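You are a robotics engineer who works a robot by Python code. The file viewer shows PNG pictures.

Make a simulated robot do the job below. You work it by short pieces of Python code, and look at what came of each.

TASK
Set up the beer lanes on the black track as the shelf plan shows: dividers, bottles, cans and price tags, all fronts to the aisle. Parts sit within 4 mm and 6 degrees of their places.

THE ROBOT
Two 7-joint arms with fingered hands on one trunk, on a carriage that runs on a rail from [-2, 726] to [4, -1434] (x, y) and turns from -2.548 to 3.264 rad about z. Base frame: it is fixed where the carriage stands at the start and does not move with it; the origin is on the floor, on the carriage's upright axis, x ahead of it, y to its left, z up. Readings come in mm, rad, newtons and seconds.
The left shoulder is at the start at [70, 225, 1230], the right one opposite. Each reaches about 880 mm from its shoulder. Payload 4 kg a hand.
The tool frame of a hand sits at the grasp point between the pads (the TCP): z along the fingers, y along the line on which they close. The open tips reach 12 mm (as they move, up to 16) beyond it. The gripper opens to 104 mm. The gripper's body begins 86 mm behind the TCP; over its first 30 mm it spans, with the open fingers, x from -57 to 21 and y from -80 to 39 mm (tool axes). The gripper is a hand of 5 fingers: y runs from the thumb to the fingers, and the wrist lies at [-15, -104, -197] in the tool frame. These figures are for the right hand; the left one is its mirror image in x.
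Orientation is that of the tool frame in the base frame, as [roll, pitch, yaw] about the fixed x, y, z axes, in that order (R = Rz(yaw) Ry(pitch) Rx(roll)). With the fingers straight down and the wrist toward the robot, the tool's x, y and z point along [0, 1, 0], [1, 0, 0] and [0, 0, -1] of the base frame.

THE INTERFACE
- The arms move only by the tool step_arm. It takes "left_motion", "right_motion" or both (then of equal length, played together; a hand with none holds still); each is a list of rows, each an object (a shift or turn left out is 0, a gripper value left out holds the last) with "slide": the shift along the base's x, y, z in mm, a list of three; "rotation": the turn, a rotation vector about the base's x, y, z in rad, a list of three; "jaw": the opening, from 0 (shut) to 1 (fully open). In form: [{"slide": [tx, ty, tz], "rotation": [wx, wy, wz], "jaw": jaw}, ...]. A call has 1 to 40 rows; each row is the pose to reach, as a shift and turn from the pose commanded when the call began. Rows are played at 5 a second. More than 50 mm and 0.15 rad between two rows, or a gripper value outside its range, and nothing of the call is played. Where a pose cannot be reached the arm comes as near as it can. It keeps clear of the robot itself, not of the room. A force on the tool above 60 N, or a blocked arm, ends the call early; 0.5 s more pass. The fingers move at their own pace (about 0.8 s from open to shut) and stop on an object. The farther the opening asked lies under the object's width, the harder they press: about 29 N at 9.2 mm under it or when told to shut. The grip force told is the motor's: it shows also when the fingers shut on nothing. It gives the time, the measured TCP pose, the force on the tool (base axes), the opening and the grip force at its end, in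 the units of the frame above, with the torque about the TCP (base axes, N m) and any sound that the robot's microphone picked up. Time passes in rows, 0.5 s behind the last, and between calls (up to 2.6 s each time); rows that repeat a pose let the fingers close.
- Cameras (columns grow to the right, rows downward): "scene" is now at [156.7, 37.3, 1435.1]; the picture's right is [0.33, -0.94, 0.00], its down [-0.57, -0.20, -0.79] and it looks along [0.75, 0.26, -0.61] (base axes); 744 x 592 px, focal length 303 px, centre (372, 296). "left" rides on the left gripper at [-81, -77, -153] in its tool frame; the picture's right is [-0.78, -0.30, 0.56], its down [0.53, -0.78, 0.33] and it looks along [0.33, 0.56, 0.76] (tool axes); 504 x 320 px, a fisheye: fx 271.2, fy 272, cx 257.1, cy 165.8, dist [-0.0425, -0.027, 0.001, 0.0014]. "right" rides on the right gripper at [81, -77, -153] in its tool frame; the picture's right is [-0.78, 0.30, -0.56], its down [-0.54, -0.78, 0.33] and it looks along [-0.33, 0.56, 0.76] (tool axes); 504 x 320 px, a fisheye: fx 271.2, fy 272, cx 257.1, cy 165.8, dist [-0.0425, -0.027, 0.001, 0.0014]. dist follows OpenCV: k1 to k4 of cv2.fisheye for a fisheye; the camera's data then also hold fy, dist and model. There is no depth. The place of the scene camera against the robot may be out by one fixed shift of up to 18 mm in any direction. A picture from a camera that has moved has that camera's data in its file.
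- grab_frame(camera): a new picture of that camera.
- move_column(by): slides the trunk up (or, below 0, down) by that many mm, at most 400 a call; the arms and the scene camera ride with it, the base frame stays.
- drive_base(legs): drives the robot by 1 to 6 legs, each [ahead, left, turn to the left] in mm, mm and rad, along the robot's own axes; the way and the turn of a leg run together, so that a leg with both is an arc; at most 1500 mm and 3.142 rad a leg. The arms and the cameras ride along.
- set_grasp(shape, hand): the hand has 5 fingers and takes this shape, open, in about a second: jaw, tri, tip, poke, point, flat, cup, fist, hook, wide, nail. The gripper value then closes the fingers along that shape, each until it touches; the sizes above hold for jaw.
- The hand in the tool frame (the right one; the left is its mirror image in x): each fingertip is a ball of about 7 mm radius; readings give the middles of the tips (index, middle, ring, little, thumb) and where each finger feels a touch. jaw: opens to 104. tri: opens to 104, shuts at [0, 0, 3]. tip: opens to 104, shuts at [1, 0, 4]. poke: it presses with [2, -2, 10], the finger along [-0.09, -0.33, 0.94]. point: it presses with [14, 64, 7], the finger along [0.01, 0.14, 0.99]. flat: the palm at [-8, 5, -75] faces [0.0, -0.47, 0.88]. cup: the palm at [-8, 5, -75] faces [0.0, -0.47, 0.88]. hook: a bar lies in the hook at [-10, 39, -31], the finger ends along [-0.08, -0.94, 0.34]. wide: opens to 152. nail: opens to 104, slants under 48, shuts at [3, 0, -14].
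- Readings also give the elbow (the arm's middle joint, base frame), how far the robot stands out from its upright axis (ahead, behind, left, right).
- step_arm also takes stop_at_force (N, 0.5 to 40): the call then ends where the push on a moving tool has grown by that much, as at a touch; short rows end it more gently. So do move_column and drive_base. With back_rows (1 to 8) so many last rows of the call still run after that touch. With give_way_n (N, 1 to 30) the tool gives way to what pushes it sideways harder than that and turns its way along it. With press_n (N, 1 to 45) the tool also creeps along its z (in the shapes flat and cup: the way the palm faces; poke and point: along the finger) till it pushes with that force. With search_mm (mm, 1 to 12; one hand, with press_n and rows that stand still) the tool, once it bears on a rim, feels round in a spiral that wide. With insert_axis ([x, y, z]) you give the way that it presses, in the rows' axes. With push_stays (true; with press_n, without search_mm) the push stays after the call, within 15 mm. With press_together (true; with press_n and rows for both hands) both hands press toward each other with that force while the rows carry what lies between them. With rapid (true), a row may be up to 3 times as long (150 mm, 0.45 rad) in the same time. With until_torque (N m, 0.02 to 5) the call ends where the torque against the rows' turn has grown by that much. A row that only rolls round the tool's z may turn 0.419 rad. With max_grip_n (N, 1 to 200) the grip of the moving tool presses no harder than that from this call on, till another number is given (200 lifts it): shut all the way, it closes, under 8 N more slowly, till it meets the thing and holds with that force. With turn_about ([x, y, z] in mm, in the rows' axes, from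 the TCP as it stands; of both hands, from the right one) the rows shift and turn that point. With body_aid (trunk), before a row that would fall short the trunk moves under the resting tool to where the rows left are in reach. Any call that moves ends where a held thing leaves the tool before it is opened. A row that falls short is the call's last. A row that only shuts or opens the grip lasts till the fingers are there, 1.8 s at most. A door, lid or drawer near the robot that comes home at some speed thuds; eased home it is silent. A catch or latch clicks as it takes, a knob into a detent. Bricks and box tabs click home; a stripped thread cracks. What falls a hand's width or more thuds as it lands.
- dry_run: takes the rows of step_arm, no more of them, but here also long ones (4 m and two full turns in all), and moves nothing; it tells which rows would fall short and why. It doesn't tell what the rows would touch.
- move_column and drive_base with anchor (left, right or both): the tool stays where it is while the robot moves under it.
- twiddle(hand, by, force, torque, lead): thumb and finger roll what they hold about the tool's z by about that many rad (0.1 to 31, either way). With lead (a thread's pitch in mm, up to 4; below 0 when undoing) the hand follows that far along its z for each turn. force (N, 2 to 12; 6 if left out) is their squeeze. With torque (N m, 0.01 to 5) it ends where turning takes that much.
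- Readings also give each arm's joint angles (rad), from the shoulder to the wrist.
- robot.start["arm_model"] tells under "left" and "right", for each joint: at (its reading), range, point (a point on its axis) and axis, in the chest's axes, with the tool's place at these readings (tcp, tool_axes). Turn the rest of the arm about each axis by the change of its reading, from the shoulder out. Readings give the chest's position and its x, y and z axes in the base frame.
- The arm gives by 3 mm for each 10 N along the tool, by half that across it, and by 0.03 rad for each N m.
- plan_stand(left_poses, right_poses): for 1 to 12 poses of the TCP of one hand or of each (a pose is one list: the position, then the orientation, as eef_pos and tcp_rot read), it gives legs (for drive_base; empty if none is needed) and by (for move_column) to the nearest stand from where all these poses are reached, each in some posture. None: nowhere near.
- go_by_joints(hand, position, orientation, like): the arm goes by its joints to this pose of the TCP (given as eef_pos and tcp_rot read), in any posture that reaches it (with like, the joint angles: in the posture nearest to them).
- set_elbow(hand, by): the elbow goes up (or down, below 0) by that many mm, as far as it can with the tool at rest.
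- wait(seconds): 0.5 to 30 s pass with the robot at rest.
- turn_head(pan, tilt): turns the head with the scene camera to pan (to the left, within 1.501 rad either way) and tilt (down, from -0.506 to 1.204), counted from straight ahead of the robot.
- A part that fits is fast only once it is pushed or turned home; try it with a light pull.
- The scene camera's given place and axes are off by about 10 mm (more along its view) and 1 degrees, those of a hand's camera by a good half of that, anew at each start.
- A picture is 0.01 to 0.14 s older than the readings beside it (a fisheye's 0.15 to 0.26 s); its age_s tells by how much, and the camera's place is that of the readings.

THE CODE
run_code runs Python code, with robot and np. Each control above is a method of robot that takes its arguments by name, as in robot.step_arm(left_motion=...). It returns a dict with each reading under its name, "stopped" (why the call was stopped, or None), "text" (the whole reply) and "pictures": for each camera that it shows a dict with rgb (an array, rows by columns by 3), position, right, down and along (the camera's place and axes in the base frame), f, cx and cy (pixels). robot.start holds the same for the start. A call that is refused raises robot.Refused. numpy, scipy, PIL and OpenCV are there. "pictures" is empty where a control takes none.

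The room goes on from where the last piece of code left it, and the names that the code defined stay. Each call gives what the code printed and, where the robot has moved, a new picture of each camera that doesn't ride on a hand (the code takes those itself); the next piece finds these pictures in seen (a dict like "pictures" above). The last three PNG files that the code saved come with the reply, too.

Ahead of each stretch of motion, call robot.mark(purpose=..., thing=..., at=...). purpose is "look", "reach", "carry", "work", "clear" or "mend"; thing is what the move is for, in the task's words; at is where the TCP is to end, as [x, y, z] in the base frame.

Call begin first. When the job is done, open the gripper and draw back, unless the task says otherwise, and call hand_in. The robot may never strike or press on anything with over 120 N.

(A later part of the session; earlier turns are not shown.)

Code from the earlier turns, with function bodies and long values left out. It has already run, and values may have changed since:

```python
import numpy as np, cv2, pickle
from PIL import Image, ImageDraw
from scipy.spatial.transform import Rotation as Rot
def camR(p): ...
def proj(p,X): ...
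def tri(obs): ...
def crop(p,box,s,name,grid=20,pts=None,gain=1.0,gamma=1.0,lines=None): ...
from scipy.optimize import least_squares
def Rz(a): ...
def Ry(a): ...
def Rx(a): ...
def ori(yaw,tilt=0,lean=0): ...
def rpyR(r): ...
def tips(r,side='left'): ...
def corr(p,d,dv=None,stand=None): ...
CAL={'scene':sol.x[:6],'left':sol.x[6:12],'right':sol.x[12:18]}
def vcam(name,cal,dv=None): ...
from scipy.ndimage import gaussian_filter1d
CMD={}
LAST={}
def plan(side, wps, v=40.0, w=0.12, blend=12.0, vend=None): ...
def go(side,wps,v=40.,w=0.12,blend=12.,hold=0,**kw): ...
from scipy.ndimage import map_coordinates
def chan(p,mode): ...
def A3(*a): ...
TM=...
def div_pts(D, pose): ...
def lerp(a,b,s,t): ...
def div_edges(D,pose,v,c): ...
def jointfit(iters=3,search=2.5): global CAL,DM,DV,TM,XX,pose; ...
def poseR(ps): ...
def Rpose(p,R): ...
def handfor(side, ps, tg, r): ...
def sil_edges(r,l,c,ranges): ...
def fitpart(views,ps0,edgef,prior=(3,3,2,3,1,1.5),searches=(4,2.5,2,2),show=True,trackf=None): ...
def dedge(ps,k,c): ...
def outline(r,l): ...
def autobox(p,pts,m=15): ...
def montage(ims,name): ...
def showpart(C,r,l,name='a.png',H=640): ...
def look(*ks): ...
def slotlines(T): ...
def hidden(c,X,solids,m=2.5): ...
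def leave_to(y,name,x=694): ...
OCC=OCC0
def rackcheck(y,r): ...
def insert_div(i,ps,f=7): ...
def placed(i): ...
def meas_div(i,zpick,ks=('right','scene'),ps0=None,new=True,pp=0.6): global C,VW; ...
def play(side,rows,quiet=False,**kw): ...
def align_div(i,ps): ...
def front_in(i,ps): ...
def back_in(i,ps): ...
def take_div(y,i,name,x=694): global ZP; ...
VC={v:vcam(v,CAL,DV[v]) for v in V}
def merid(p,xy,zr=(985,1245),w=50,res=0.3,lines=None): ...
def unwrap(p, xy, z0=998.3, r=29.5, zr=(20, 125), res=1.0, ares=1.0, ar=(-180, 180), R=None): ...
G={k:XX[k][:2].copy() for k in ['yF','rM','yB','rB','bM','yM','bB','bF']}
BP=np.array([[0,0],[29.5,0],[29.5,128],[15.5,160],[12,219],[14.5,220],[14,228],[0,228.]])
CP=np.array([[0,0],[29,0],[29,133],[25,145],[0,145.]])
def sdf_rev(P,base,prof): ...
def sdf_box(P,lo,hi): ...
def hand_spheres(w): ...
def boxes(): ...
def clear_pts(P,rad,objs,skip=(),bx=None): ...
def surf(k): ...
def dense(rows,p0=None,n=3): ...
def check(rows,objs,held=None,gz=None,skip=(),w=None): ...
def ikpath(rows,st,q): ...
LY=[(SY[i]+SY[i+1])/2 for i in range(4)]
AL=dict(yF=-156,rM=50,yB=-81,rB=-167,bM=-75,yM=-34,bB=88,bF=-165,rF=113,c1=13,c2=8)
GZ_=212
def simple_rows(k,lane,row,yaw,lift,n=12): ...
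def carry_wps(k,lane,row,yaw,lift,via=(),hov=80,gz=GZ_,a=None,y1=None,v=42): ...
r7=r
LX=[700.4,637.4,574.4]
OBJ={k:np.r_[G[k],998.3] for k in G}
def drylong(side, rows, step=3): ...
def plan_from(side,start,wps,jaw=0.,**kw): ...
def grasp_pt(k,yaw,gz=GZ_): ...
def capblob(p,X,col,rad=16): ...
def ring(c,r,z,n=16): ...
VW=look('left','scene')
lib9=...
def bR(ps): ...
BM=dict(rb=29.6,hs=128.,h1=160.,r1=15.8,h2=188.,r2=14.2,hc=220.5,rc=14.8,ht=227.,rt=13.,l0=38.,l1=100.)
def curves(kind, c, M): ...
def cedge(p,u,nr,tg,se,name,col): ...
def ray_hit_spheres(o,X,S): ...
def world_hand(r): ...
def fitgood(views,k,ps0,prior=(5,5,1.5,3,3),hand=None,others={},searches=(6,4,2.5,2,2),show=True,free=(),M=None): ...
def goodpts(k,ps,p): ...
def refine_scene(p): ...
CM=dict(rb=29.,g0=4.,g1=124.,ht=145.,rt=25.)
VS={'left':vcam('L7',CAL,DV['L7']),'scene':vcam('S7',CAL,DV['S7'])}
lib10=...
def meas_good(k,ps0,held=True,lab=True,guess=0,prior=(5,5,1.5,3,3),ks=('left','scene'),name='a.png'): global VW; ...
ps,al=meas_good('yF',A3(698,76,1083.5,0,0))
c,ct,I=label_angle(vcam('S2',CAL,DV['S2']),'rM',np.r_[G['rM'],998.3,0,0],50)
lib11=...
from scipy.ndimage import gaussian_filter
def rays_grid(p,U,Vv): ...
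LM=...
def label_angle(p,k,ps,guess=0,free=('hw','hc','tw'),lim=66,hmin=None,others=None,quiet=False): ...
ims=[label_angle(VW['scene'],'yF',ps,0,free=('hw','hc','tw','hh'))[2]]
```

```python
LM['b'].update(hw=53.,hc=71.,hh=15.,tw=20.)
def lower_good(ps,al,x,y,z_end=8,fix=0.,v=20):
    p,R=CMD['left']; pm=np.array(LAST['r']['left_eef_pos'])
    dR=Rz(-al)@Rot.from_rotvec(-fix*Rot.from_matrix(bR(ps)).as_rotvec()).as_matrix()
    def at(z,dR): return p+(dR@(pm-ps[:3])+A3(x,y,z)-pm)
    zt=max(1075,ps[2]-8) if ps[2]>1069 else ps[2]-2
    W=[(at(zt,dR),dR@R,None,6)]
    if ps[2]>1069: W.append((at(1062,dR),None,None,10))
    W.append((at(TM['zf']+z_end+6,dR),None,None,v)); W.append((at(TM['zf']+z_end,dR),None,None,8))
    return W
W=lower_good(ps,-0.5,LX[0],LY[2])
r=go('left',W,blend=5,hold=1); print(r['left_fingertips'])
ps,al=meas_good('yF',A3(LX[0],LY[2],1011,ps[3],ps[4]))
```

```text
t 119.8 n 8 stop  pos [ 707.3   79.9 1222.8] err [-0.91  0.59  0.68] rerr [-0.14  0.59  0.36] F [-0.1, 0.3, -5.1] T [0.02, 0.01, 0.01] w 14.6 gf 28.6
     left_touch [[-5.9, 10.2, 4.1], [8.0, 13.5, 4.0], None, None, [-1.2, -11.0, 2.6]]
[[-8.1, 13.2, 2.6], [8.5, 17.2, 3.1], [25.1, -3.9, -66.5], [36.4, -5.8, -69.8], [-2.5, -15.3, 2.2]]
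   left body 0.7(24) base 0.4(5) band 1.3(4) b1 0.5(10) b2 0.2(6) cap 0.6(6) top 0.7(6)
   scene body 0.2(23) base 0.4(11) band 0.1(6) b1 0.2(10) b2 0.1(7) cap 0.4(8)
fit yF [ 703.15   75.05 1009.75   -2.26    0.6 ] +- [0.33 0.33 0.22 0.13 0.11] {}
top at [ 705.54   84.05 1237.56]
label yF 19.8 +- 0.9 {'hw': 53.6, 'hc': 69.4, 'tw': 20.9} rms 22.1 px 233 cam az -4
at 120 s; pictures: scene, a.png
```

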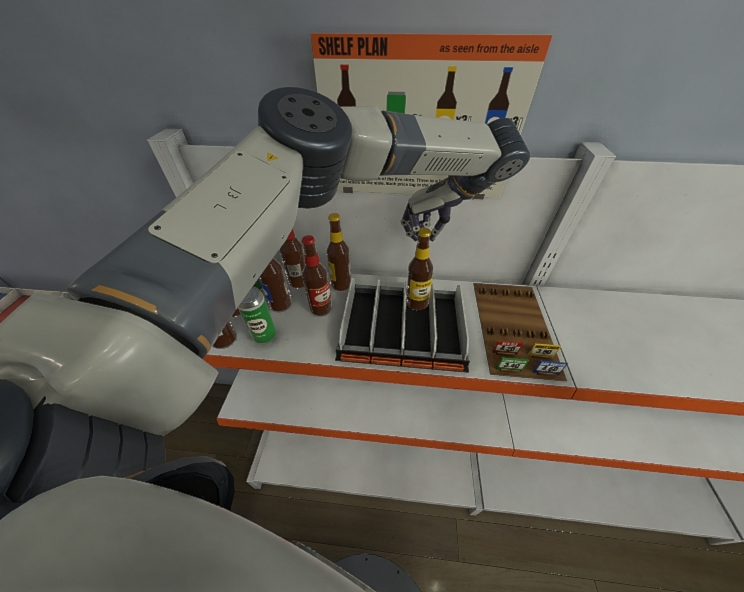

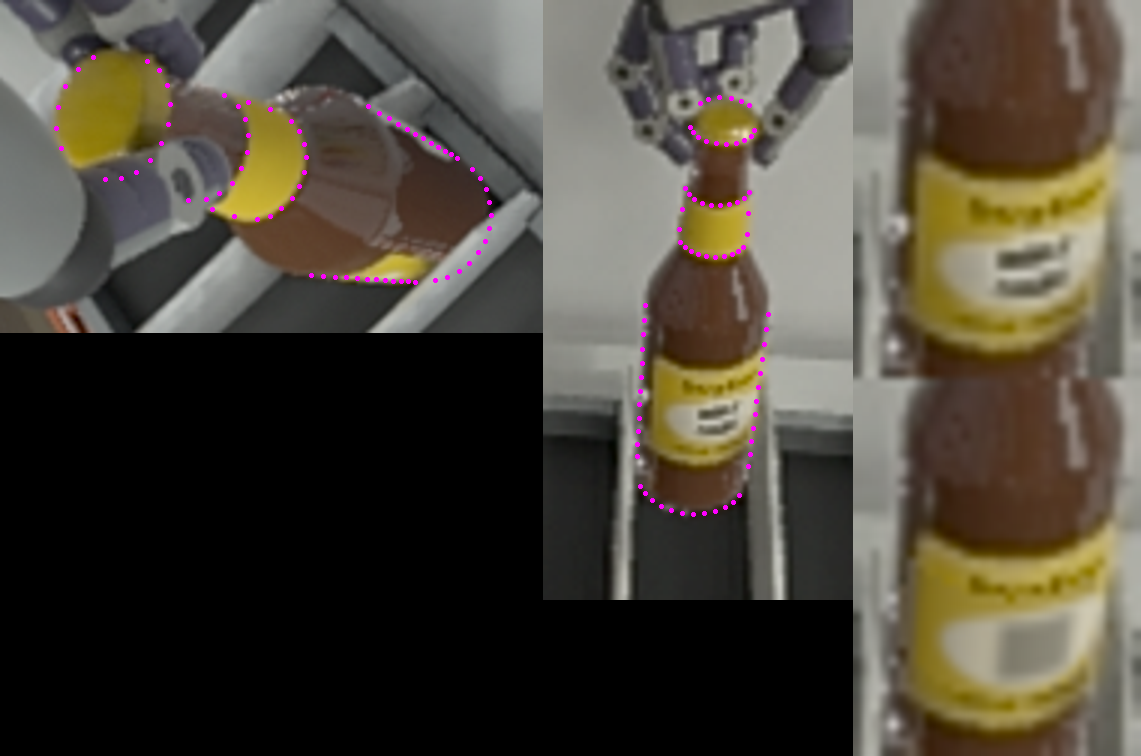

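```python
def set_good(ps,al,x,y,fix=0.5,grip=None,f=3.5,over=3.):
    p,R=CMD['left']; pm=np.array(LAST['r']['left_eef_pos'])
    dR=Rz(-al)@Rot.from_rotvec(-fix*Rot.from_matrix(bR(ps)).as_rotvec()).as_matrix()
    at=lambda z:p+(dR@(pm-ps[:3])+A3(x,y,z)-pm)
    kw={'max_grip_n':grip} if grip else {}
    return go('left',[(at(min(ps[2],TM['zf']+5)),dR@R,None,4),(at(TM['zf']-over),None,None,3.5)],w=0.12,blend=0,stop_at_force=f,**kw)
r=set_good(ps,al,LX[0],LY[2],grip=14); print(r['left_fingertips'])
ps,al=meas_good('yF',A3(LX[0],LY[2],1003,-1,0.3))
```

```text
t 121.7 n 6 stop stopped in row 6 (left hand): the force on the tool changed by as much as was asked; the c pos [ 703.7   76.4 1217.1] err [-0.68  0.53  4.75] rerr [-0.22  0.44  0.48] F [0.9, -0.8, -4.0] T [0.01, -0.02, 0.0] w 17.2 gf 13.9
     left_touch [[-3.8, 8.9, 3.5], [8.4, 14.8, 4.2], None, None, [1.7, -10.8, 2.6]]
[[-8.1, 13.4, 3.2], [7.8, 18.6, 4.2], [25.1, -3.9, -66.5], [36.4, -5.8, -69.8], [0.8, -16.1, 3.1]]
   left body 0.6(24) base 0.4(3) band 1.1(3) b1 0.5(10) b2 0.2(5) cap 0.4(8) top 0.7(6)
   scene body 0.6(17) base 0.4(11) band 0.5(6) b1 0.3(10) b2 0.2(8) cap 0.4(10) top 0.4(2)
fit yF [ 697.94   80.36 1004.71   -0.74    0.57] +- [0.31 0.41 0.23 0.14 0.11] {}
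top at [ 700.2    83.3  1232.68]
label yF -13.8 +- 0.8 {'hw': 54.2, 'hc': 69.9, 'tw': 21.1} rms 18.4 px 233 cam az -5
at 122 s; pictures: scene, a.png
```

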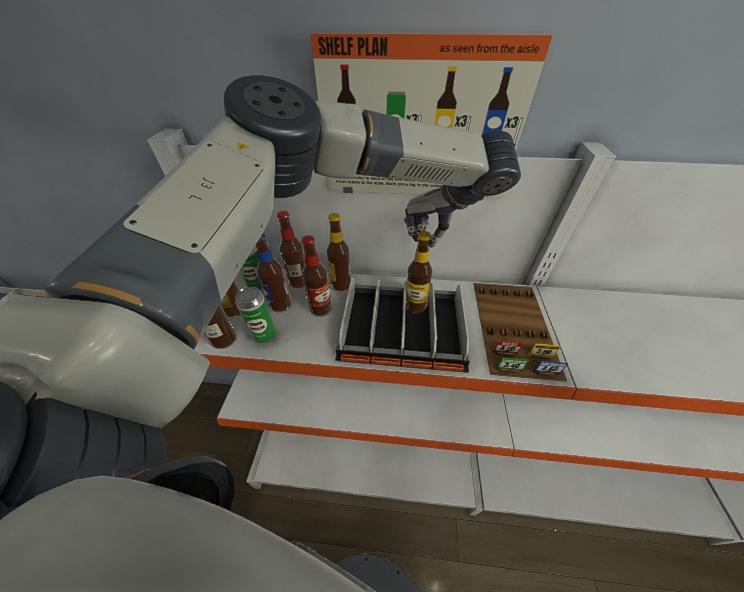

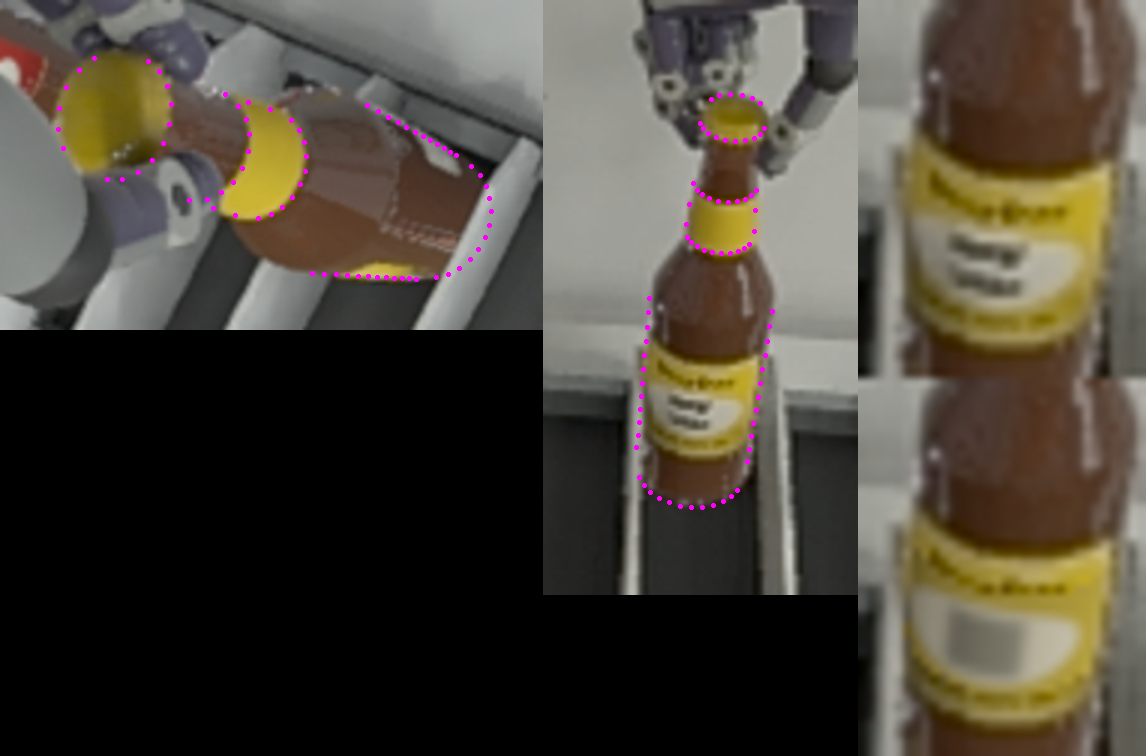

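```python
def set_good(ps,al,x,y,fix=0.5,grip=None,f=4.5,over=4.,up=3.,hold=0):
    p,R=CMD['left']; pm=np.array(LAST['r']['left_eef_pos'])
    dR=Rz(-al)@Rot.from_rotvec(-fix*Rot.from_matrix(bR(ps)).as_rotvec()).as_matrix()
    at=lambda z:p+(dR@(pm-ps[:3])+A3(x,y,z)-pm)
    kw={'max_grip_n':grip} if grip else {}
    return go('left',[(at(TM['zf']+up),dR@R,None,4),(at(TM['zf']-over),None,None,3.5)],w=0.12,blend=0,stop_at_force=f,**kw)
r=set_good(ps,al,LX[0],LY[2],fix=0.3,up=3); print(r['left_fingertips'])
ps,al=meas_good('yF',A3(LX[0],LY[2],1003,-0.5,0.3))
```

```text
t 123.3 n 5 stop stopped in row 5 (left hand): the force on the tool changed by as much as was asked; the c pos [ 706.6   74.1 1216.3] err [-0.6   1.17  4.99] rerr [-0.28  0.3   0.07] F [0.6, 0.1, -4.0] T [0.05, 0.0, -0.02] w 18.0 gf 14.3
     left_touch [[-3.8, 10.2, 4.6], [7.3, 14.8, 3.6], None, None, [1.1, -10.4, 2.2]]
[[-8.1, 13.4, 3.2], [7.8, 18.6, 4.2], [25.1, -3.9, -66.5], [36.4, -5.8, -69.8], [-0.1, -15.2, 2.6]]
   left body 0.5(24) base 0.6(4) band 1.0(3) b1 0.7(10) b2 0.2(5) cap 0.4(6) top 0.4(6)
   scene body 0.2(23) base 0.2(11) band 0.3(6) b1 0.1(10) b2 0.1(8) cap 0.4(10)
fit yF [ 702.23   77.21 1004.91   -0.39   -0.07] +- [0.32 0.33 0.22 0.12 0.11] {}
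top at [ 701.94   78.75 1232.9 ]
label yF 2.7 +- 0.9 {'hw': 52.9, 'hc': 69.9, 'tw': 20.7} rms 20.5 px 227 cam az -5
at 123 s; pictures: scene, a.png
```

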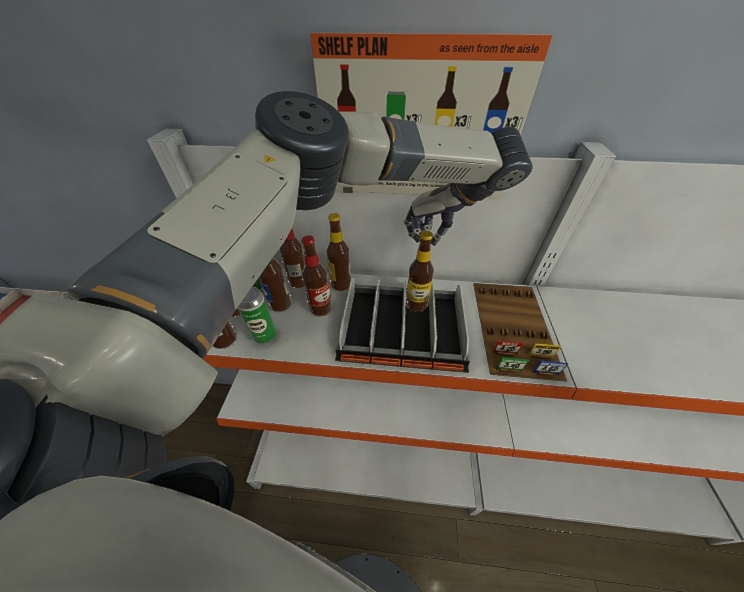

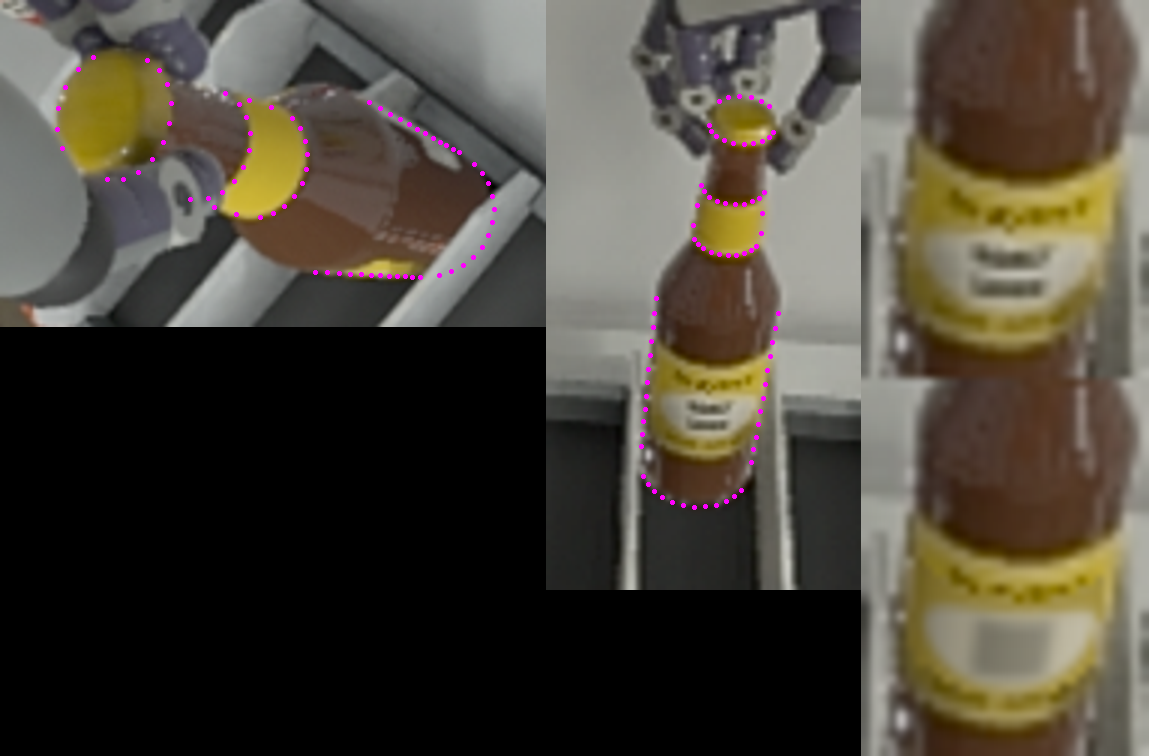

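```python
def release_good(ps,al,x,y,w=44,down=2.5):
    p,R=CMD['left']; pm=np.array(LAST['r']['left_eef_pos']); dR=Rz(-al)
    q=p+(dR@(pm-ps[:3])+A3(x,y,ps[2])-pm)
    rows=[(q-[0,0,0.3],dR@R,0.),(q-[0,0,down],dR@R,0.),(q-[0,0,down],dR@R,w/104)]
    return play('left',rows)
robot.mark(purpose='clear',thing='first Honey Lager bottle',at=(CMD['left'][0]+[0,0,35]).tolist())
r=release_good(ps,al,701.2,LY[2]); print(r['left_fingertips'])
ps,al=meas_good('yF',A3(LX[0],LY[2],1003,0,0),prior=(5,5,1.5,.2,.2))
```

```text
t 125.8 n 3 stop  pos [ 705.7   72.6 1213.4] err [-0.32  0.21 -0.4 ] rerr [-0.19  0.21  0.11] F [-0.3, 0.1, 0.0] T [0.02, -0.02, -0.01] w 44.6 gf 0.1
[[-8.2, 30.3, 3.9], [7.9, 29.4, 3.9], [24.8, -6.8, -55.7], [37.0, -7.9, -61.8], [-0.2, -29.8, 3.6]]
   left body 0.6(23) base 1.1(3) band 0.9(5) b1 0.2(10) b2 0.2(8) cap 0.3(10) top 0.2(6)
   scene body 0.2(24) base 0.4(11) band 0.1(6) b1 0.1(10) b2 0.1(8) cap 0.2(10) top 0.5(1)
fit yF [ 702.95   76.62 1003.15   -0.05    0.12] +- [0.3  0.3  0.21 0.1  0.1 ] {}
top at [ 703.42   76.82 1231.15]
label yF 0.9 +- 1.0 {'hw': 52.0, 'hc': 70.0, 'tw': 20.7} rms 20.1 px 224 cam az -6
at 126 s; pictures: scene, a.png
```

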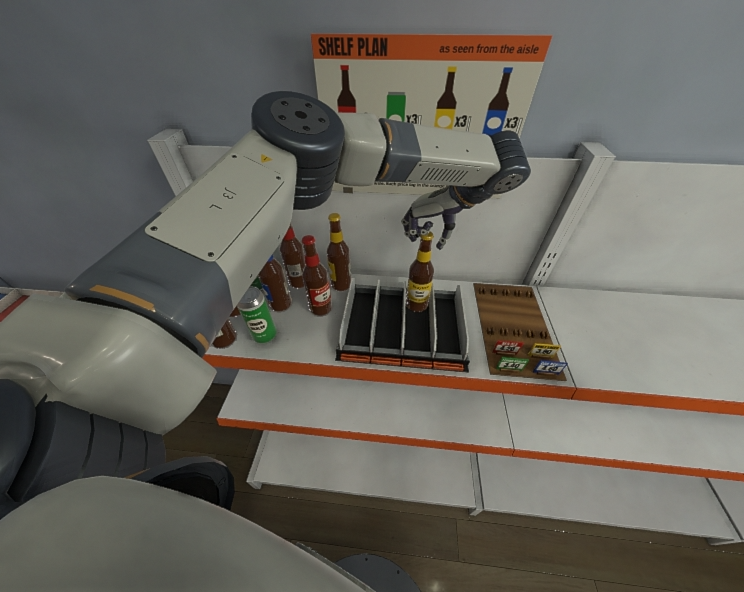

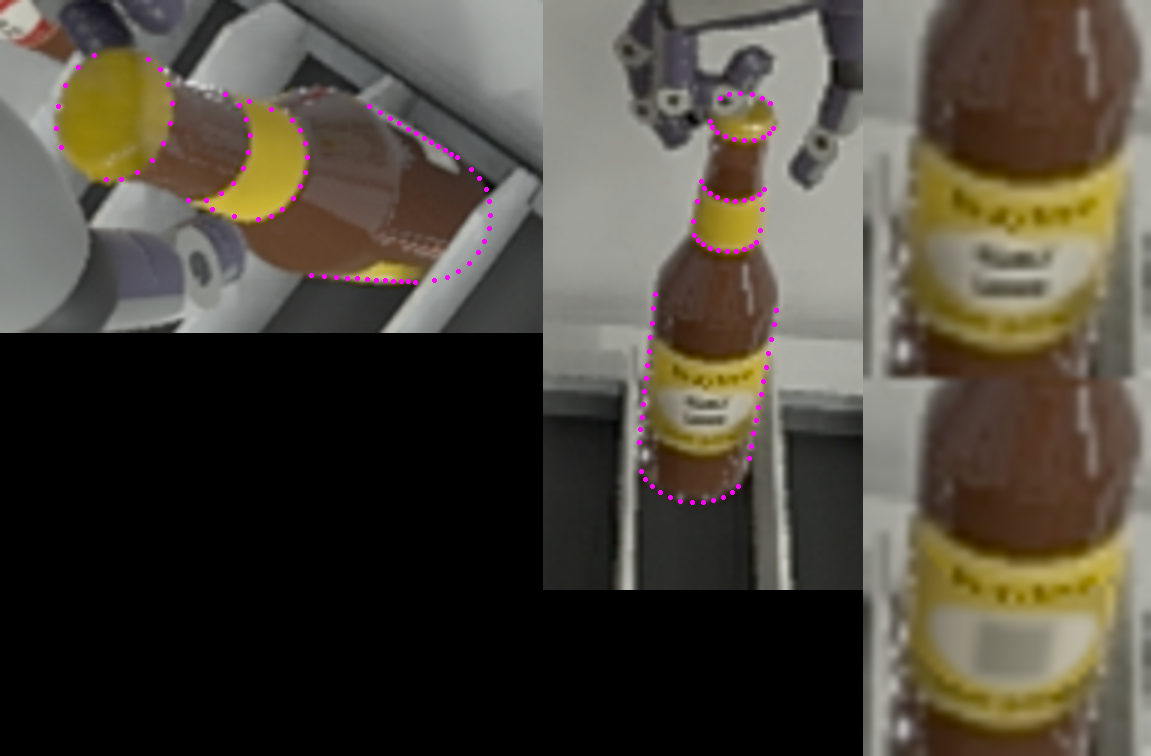

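```python
OBJ['yF']=np.r_[ps[:2]+[.2,0],TM['zf']]; RES={'yF':(ps[:2].copy(),al)}
print('post',tri([(VC['S2'],62,92),(VC['L2'],137.5,8.8),(VC['R5'],476,12.5)]),tri([(VC['S2'],81.5,93.3),(VC['R5'],482,20)]))
def grasp_pt(k,yaw,gz=GZ_): return np.r_[G[k],998.3+gz]-ori(yaw)@A3(1.5,1.2,0)
def yaw_of(R): v=R[:,1]; return np.degrees(np.arctan2(v[1],v[0]))
def reach_rows(k,yaw,zt=1262,via=(),w=48,gz=GZ_,up=30):
    p,R=CMD['left']; y0=yaw_of(R); a=grasp_pt(k,yaw,gz)
    pts=[A3(p[0],p[1],p[2]+up)]; d=a[:2]-p[:2]; d/=np.linalg.norm(d)
    pts+=[np.r_[p[:2]+d*25,zt]]+[A3(*q) for q in via]+[np.r_[a[:2]-d*25,zt],a+[0,0,36]]
    L=np.r_[0,np.cumsum(np.linalg.norm(np.diff(pts,axis=0),axis=1))]
    W=[(pts[0],None,None,16)]+[(q,ori(y0+(yaw-y0)*l/L[-1]),w/104,44 if 0<i<len(pts)-2 else 28) for i,(q,l) in enumerate(zip(pts[1:],L[1:]))]
    W.append((a+[0,0,27],None,None,8))
    return plan('left',W,w=0.14),a
k,yaw='bB',15
rows,a=reach_rows(k,yaw)
cw=lambda a:carry_wps(k,3,0,yaw,250,[(700,60,252),(700.4,7,235)],a=a)
cr=plan_from('left',[a,ori(yaw)],cw(a),w=0.14)
print(len(rows),len(cr),check(rows,OBJ,skip=('yF',)),check(rows[:4],OBJ),check(cr,OBJ,k,GZ_,w=25))
ok=drylong('left',rows+[(a,ori(yaw),0)]+cr+[(cr[-1][0]-[0,0,80],cr[-1][1],0)],2)
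```

```text
post (array([ 816.54,  718.24, 1363.16]), [array([ 0.4, -0.6]), array([-0. , -0.8]), array([-1.2, -0.6])]) (array([ 818.96,  679.57, 1361.08]), [array([ 0.3, -0.7]), array([-0.6, -0.3])])
18 29 ((np.float64(10.1), 'bB', 17.0), (1000000000.0,)) ((np.float64(4.8), 'yF', 0.0), (1000000000.0,)) ((np.float64(26.1), 'post', 0.0), (np.float64(8.3), 'yF', 22.333333333333332))
every row is in reach
left
at 126 s; pictures: scene
```

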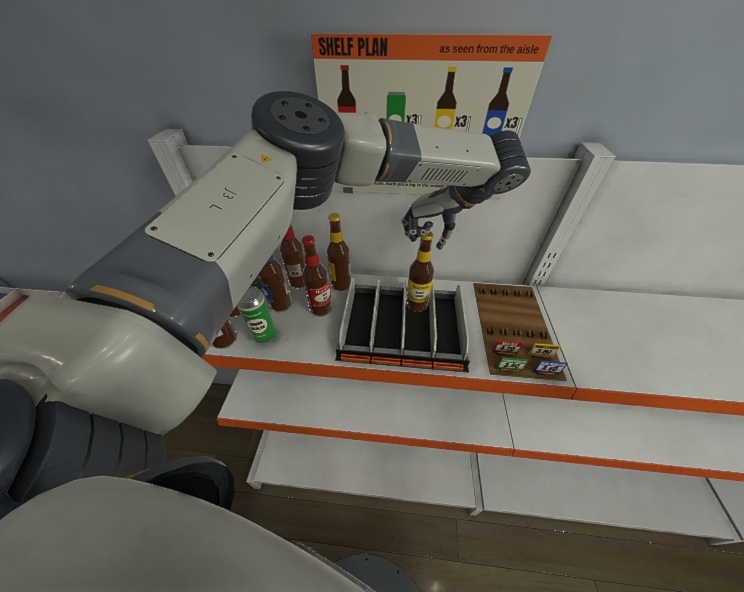

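```python
NAME={'y':'Honey Lager bottle','b':'Oak Porter bottle','r':'Red Ale bottle','c':'Lemon Radler can'}
def do_reach(k,rows,a):
    global VW
    robot.mark(purpose='reach',thing=NAME[k[0]],at=a.tolist())
    r=play('left',rows+[rows[-1]]); print(r['left_joint angles'],r['left_elbow'])
    VW=look('left'); c=capblob(VW['left'],np.r_[G[k],1223.5],k[0]); print('cap',c,'model',G[k])
    crop(VW['left'],(170,110,400,300),3,'a.png',gamma=.7,grid=0,pts=np.r_[ring(G[k],14,1221),tips(r,'left')[[0,1,4]]])
    return c
c=do_reach(k,rows,a)
```

```text
t 129.8 n 19 stop  pos [ 747.3  637.5 1237.5] err [0.63 0.64 0.2 ] rerr [0.16 0.08 0.2 ] F [1.2, 0.3, 0.0] T [0.01, 0.02, -0.02] w 47.9 gf 0.0
[1.998, 1.585, -1.963, 1.187, 1.323, -0.993, 0.382] [322.7, 620.5, 1424.7]
cap [ 748.42  637.43 1223.5 ] model [747.44 638.62]
at 130 s; pictures: scene, a.png
```

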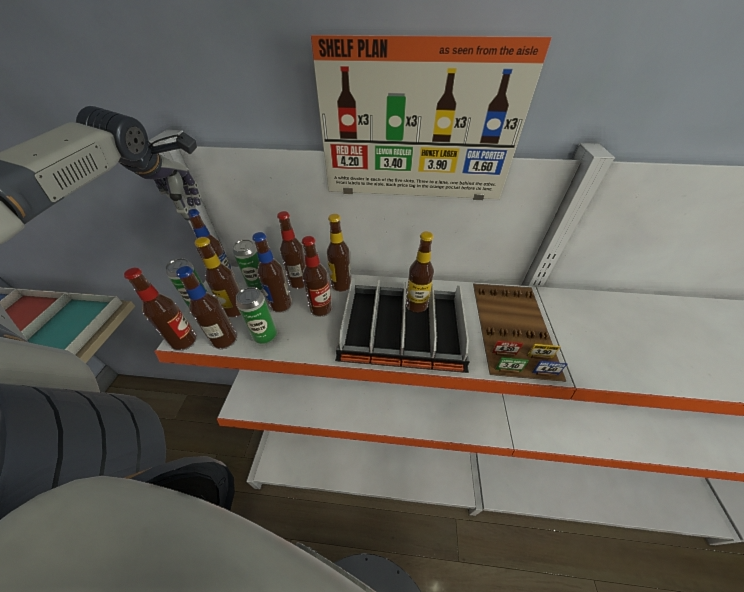

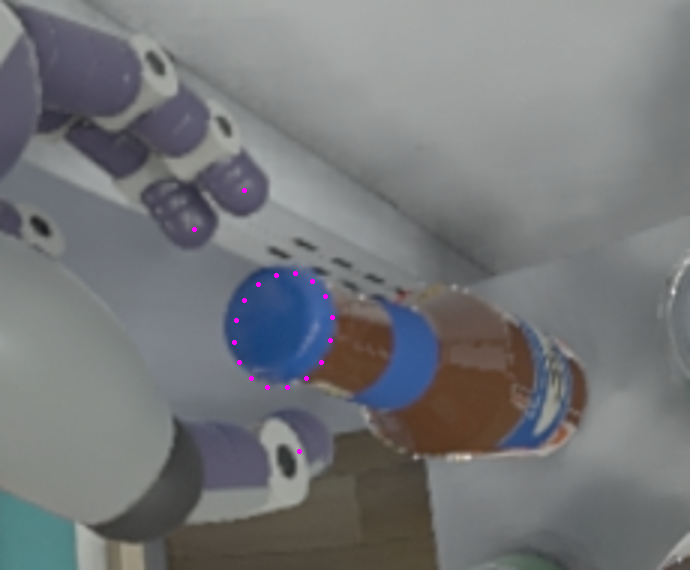

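```python
c,_,I=label_angle(VW['left'],k,np.r_[G[k],998.3,0,0],AL[k]); 
c2,_,I2=label_angle(vcam('L2',CAL,DV['L2']),k,np.r_[G[k],998.3,0,0],AL[k],others=OBJ)
if abs(c-AL[k])<15: AL[k]=c
def do_grip(k,yaw,grip=16,gz=GZ_,wpre=38):
    r=LAST['r']; e=np.array(r['left_eef_pos'])-CMD['left'][0]; CMD['left'][0]=CMD['left'][0]+0.6*e
    a=grasp_pt(k,yaw,gz)
    rows=plan('left',[(a+[0,0,10],ori(yaw),None,14),(a,None,wpre/104,10)],blend=4)
    r=play('left',rows+[(a,ori(yaw),0.0)],max_grip_n=grip); print(r['left_fingertips'])
    t=r.get('left_touch'); assert t and t[4] is not None and t[0] is not None and t[1] is not None and not r['stopped'], 'grip'
    return r
def carry_rows(k,lane,row,yaw,lift,via=(),off=(0,0),start=None,y1=None,gz=GZ_,hov=80,tool=(2.5,2,0)):
    a=CMD['left'][0] if start is None else start; y1=yaw-AL[k] if y1 is None else y1
    b=A3(LX[row]+off[0],LY[lane]+off[1],1002.7+gz+hov)-ori(y1)@A3(*tool)
    pts=[a+[0,0,lift]]+[A3(q[0],q[1],998.3+gz+q[2]) for q in via]+[b+[0,0,12]]
    L=np.r_[0,np.cumsum(np.linalg.norm(np.diff(pts,axis=0),axis=1))]; pre=max(lift-30,0); f=(pre+L)/(pre+L[-1])
    W=[(a+[0,0,min(30,lift)],ori(yaw),None,14)]+[(p,ori(yaw+(y1-yaw)*t),None,42) for p,t in zip(pts,f)]+[(b,None,None,8)]
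    return plan_from('left',[a,ori(yaw)],W,w=0.14)
def do_carry(k,lane,row,cr,gz=GZ_):
    robot.mark(purpose='carry',thing=NAME[k[0]],at=[LX[row],LY[lane],1002.7+gz])
    r=play('left',cr+[cr[-1]]*2); print(r['left_joint angles'],r['left_fingertips'])
    return meas_good(k,np.r_[np.array(r['left_eef_pos'])+rpyR(r['left_tcp_rot'])@A3(2.5,2,gz),0,0])
do_grip(k,yaw)
cr=carry_rows(k,3,0,yaw,252,[(700,60,254),(698,-8,240)],off=(-2,-4)); print(check(cr,OBJ,k,GZ_,w=25))
ps,al=do_carry(k,3,0,cr)
```

```text
label bB 95.0 +- 0.5 {'hw': 56.1, 'hc': 74.5, 'tw': 15.5} rms 13.0 px 316 cam az 63
label bB 90.9 +- 1.2 {'hw': 55.3, 'hc': 72.5, 'tw': 18.7} rms 11.0 px 153 cam az 46
t 132.3 n 4 stop  pos [ 746.1  636.6 1210.7] err [-0.57 -0.26  0.4 ] rerr [0.16 0.08 0.2 ] F [0.5, 0.3, 0.1] T [0.05, -0.01, -0.01] w 21.6 gf 11.2
     left_touch [[-6.5, 11.8, 3.1], [5.6, 13.0, 3.8], None, None, [0.7, -11.6, 2.4]]
[[-8.6, 16.0, 4.0], [9.4, 16.7, 3.8], [25.6, -7.8, -60.2], [36.4, -6.6, -65.9], [0.1, -16.4, 2.8]]
((np.float64(26.1), 'post', 0.0), (np.float64(13.7), 'div4', 28.0))
t 139.3 n 31 stop  pos [ 694.7    4.3 1295. ] err [-0.89 -0.22  0.3 ] rerr [ 0.35 -0.11  0.34] F [-0.01, -0.1, -5.52] T [0.01, -0.02, 0.0] w 18.6 gf 16.2
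     left_touch [[-7.0, 10.5, 4.2], [6.9, 13.2, 6.2], None, None, [-0.7, -11.5, 2.5]]
[1.695, 0.628, -1.592, 1.164, 1.908, -1.072, -0.459] [[-8.2, 15.3, 2.9], [9.5, 16.1, 3.7], [25.2, -3.9, -65.4], [37.4, -5.3, -71.2], [-0.5, -17.2, 3.2]]
   left body 1.1(23) base 0.9(11) band 1.2(4) b1 0.5(10) b2 0.2(7) cap 0.2(7) top 0.1(6)
   scene body 0.2(23) base 0.4(12) band 0.3(6) b1 0.1(10) b2 0.2(8) cap 0.1(8) top 0.4(6)
fit bB [ 693.88    9.33 1083.2     1.29   -0.11] +- [0.39 0.28 0.31 0.1  0.12] {}
top at [ 693.43    4.2  1311.14]
label bB -7.9 +- 0.6 {'hw': 54.2, 'hc': 68.9, 'tw': 23.1} rms 23.0 px 302 cam az -14
at 139 s; pictures: scene, a.png
```

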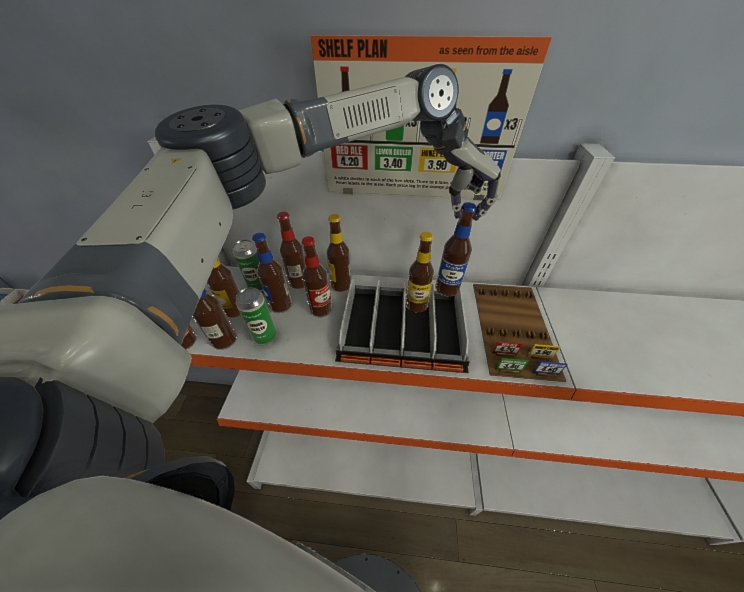

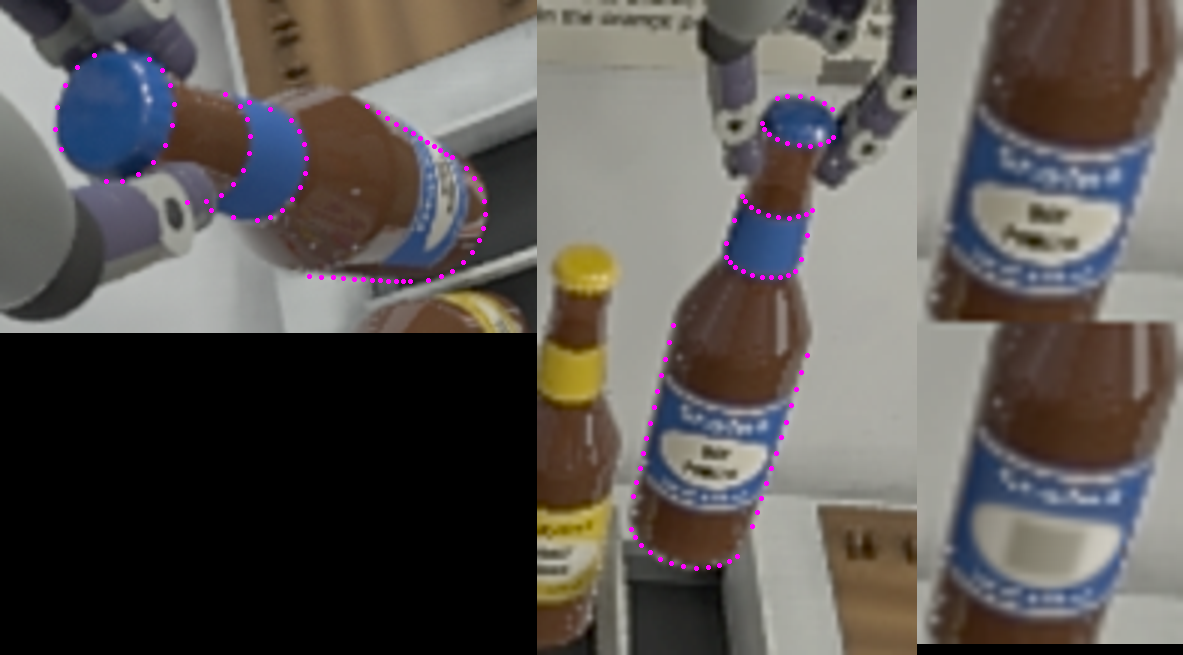

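```python
def do_lower(k,lane,row,ps,al,fix=0.4):
    W=lower_good(ps,al,LX[row],LY[lane],z_end=2.5,fix=fix)
    r=go('left',W,blend=5,hold=1); print(r['left_fingertips'])
    return meas_good(k,A3(LX[row],LY[lane],TM['zf']+2.5,ps[3]*(1-fix),ps[4]*(1-fix)))
ps,al=do_lower(k,3,0,ps,al)
```

```text
t 141.3 n 8 stop  pos [ 701.6    5.4 1217.9] err [-1.1   1.15  0.95] rerr [0.41 0.05 0.19] F [-0.3, -0.1, -5.6] T [0.0, 0.03, 0.03] w 19.0 gf 15.8
     left_touch [[-7.3, 11.0, 4.4], [5.5, 13.3, 5.8], None, None, [0.4, -11.8, 3.0]]
[[-8.2, 15.3, 2.9], [9.5, 16.1, 3.7], [25.2, -3.9, -65.4], [37.4, -5.3, -71.2], [-0.9, -17.2, 2.3]]
   left body 0.5(21) base 0.5(10) band 0.9(4) b1 0.4(10) b2 0.1(6) cap 0.5(9) top 0.5(6)
   scene body 0.5(20) base 0.4(9) band 0.6(6) b1 0.2(10) b2 0.1(8) cap 0.5(8) top 0.3(6)
fit bB [ 699.34    6.53 1006.09    0.6     0.94] +- [0.41 0.32 0.42 0.12 0.14] {}
top at [ 703.09    4.13 1234.04]
label bB 2.1 +- 0.7 {'hw': 54.5, 'hc': 68.3, 'tw': 19.8} rms 21.9 px 243 cam az -13
at 141 s; pictures: scene, a.png
```

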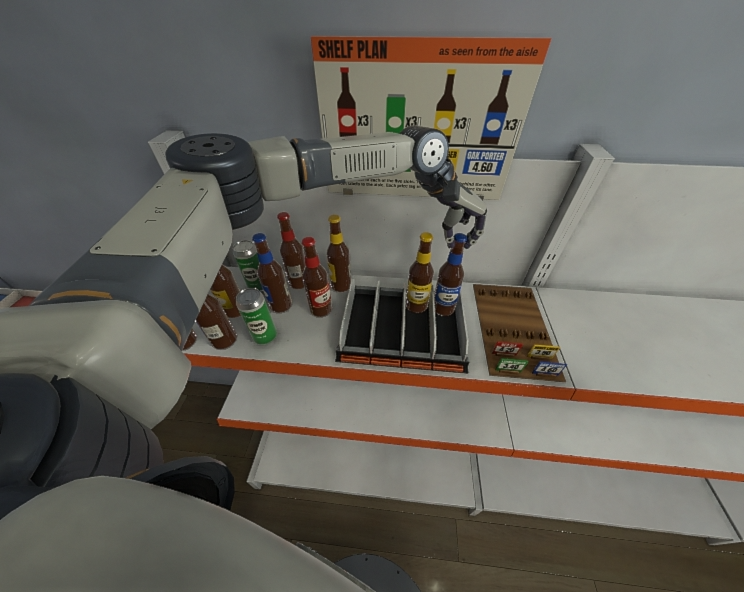

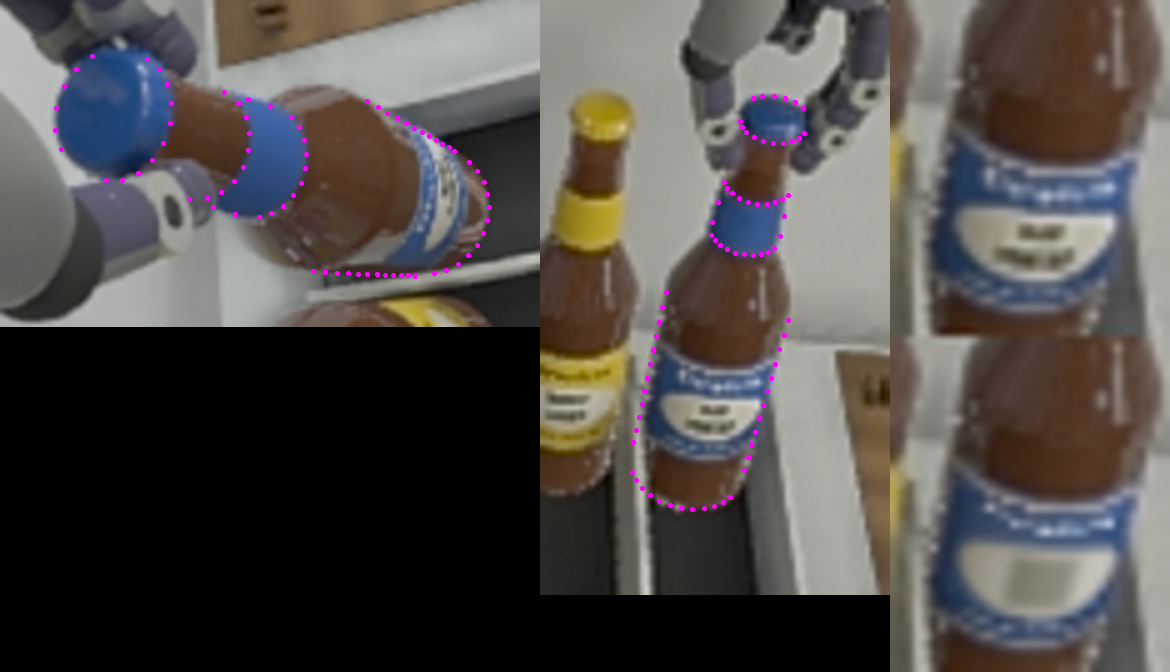

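```python
def do_release(k,lane,row,ps,al,g=0.7,w=44,extra=2.8):
    global OBJ
    p,R=CMD['left']; pm=np.array(LAST['r']['left_eef_pos']); dR=Rz(-al)
    t=A3(ps[0]+g*(LX[row]-ps[0]),ps[1]+g*(LY[lane]-ps[1]),TM['zf']); q=p+(dR@(pm-ps[:3])+t-pm)
    rows=[(q+[0,0,1.2],dR@R,0.),(q-[0,0,extra*.4],dR@R,0.),(q-[0,0,extra],dR@R,0.)]
    r=play('left',rows)
    assert not r['stopped']
    robot.mark(purpose='clear',thing=NAME[k[0]],at=(q+[0,0,35]).tolist())
    r=play('left',[(q-[0,0,extra],dR@R,w/104)],quiet=True)
    ps,al=meas_good(k,A3(LX[row],LY[lane],1003,0,0),prior=(5,5,.7,.1,.1))
    OBJ[k]=np.r_[ps[:2],TM['zf']]; RES[k]=(ps[:2].copy(),al); return ps,al
ps,al=do_release(k,3,0,ps,1.0)
```

```text
t 142.2 n 3 stop  pos [ 701.5    5.9 1215.8] err [-1.93  1.37  4.83] rerr [ 0.25 -0.18  0.44] F [-1.6, 0.4, 2.0] T [0.02, -0.03, 0.0] w 19.0 gf 16.6
     left_touch [[-7.6, 11.1, 3.9], [4.6, 12.7, 7.3], None, None, [0.2, -12.0, 3.2]]
   left body 1.0(22) base 1.1(12) band 1.1(6) b1 0.5(10) b2 0.3(8) cap 0.5(10) top 0.5(6)
   scene body 0.5(19) base 0.6(9) band 0.7(6) b1 0.2(10) b2 0.2(8) cap 0.2(10) top 0.3(6)
fit bB [ 698.69    6.88 1003.86   -0.01   -0.14] +- [0.32 0.24 0.35 0.07 0.08] {}
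top at [ 698.12    6.93 1231.86]
label bB -2.2 +- 0.8 {'hw': 53.4, 'hc': 70.2, 'tw': 18.1} rms 22.2 px 236 cam az -13
at 146 s; pictures: scene, a.png
```

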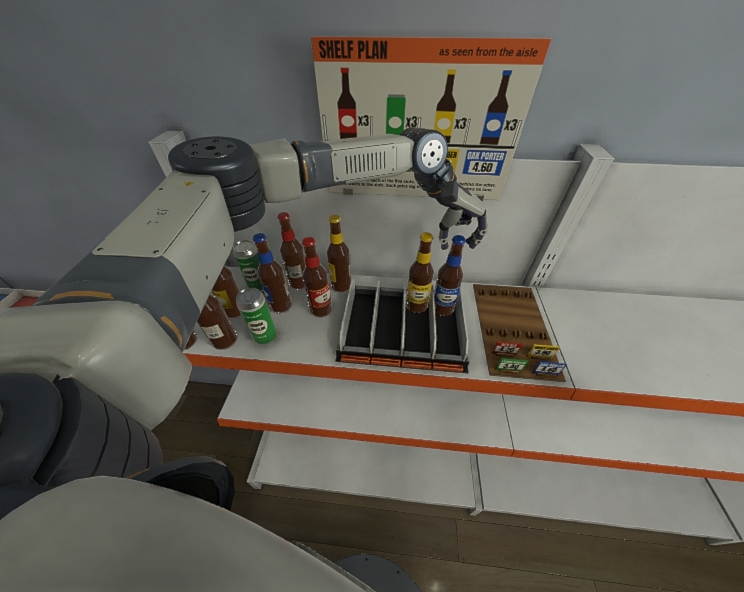

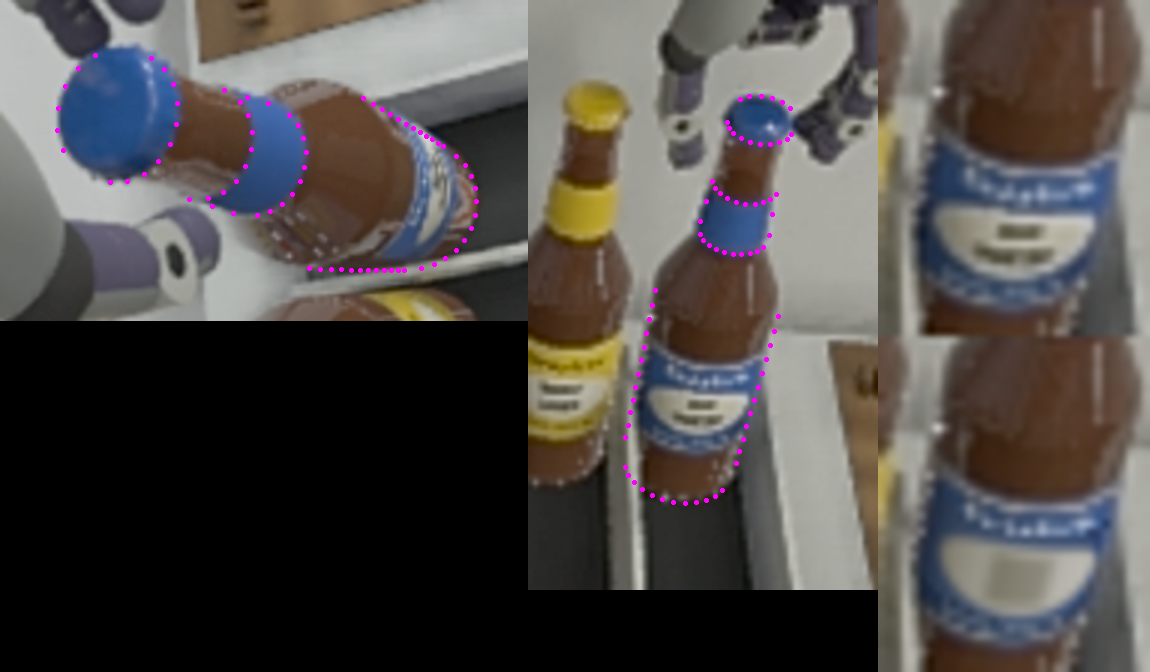

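```python
import inspect
import glob
p=look('scene')['scene']
crop(p,(200,60,640,420),2,'a.png',gamma=.8,grid=0)
k,yaw='bM',-45
rows,a=reach_rows(k,yaw)
print(len(rows),check(rows,OBJ,skip=('bB',)), check(rows[3:],OBJ))
print(drylong('left',rows,2))
cr=carry_rows(k,3,1,yaw,165,[(605,370,150),(600,70,100)],off=(-7,0),start=a)
print(len(cr),check(cr,OBJ,k,GZ_,w=25))
for q in cr: print(q[0],round(yaw_of(q[1])))
```

```text
15 ((np.float64(10.1), 'bM', 14.0), (1000000000.0,)) ((np.float64(10.1), 'bM', 11.0), (1000000000.0,))
every row is in reach
left 
True
19 ((np.float64(38.0), 'rB', 0.0), (np.float64(8.0), 'rM', 8.0))
[ 666.42  441.73 1219.04] -45
[ 666.42  441.73 1233.57] -45
[ 666.42  441.73 1260.72] -42
[ 666.42  441.73 1300.66] -38
[ 666.13  441.39 1342.14] -32
[ 657.7   431.54 1368.96] -27
[ 633.47  403.15 1367.2 ] -22
[ 611.11  370.77 1360.74] -17
[ 604.49  331.58 1353.9 ] -12
[ 603.67  290.21 1347.  ] -7
[ 602.99  249.61 1340.24] -1
[ 602.3   208.19 1333.33] 4
[ 601.61  166.77 1326.43] 9
[ 600.94  126.17 1319.66] 14
[ 601.39   84.95 1313.07] 19
[ 611.45   45.52 1309.05] 24
[ 625.6    13.37 1306.08] 29
[ 629.82    4.05 1299.71] 30
[ 629.92    3.82 1294.7 ] 30
at 146 s; pictures: scene, a.png
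```

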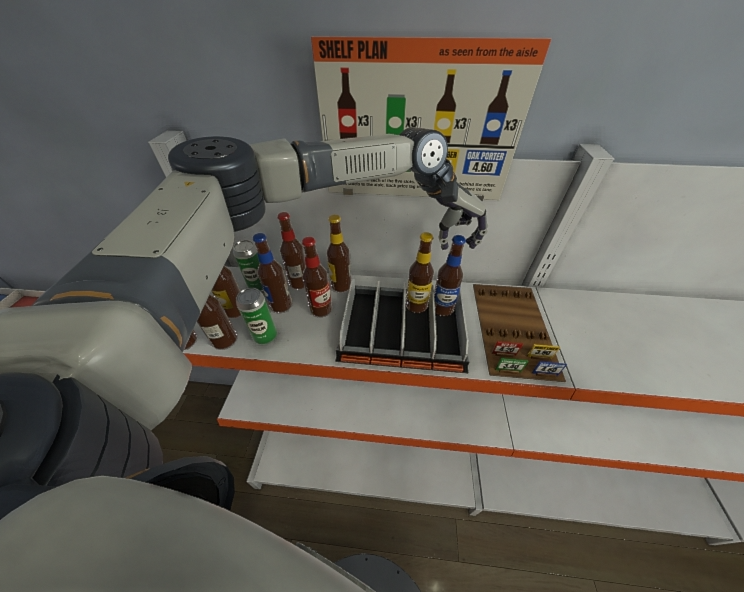

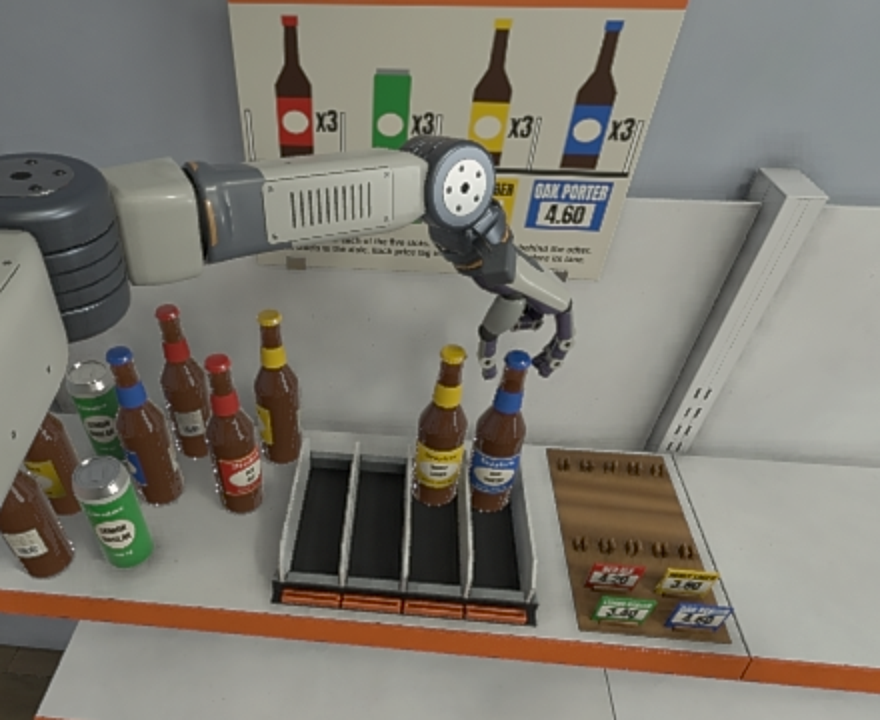

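```python
cr=carry_rows(k,3,1,yaw,170,[(592,372,165),(592,260,140),(605,70,100)],off=(-7,0),start=a)
print(len(cr),check(cr,OBJ,k,GZ_,w=25))
c=do_reach(k,rows,a)
```

```text
20 ((np.float64(37.9), 'rB', 0.0), (np.float64(9.9), 'bB', 19.0))
t 149.2 n 16 stop  pos [ 664.7  443.7 1236.9] err [-1.72  1.97 -0.4 ] rerr [ 0.18 -0.23  0.55] F [-0.4, -0.4, -0.2] T [0.0, 0.02, -0.06] w 48.2 gf 0.1
[1.606, 1.665, -1.581, 1.62, 1.827, -0.995, -0.447] [299.1, 634.7, 1428.3]
cap [ 667.46  441.04 1223.5 ] model [668.33 441.94]
at 149 s; pictures: scene, a.png
```

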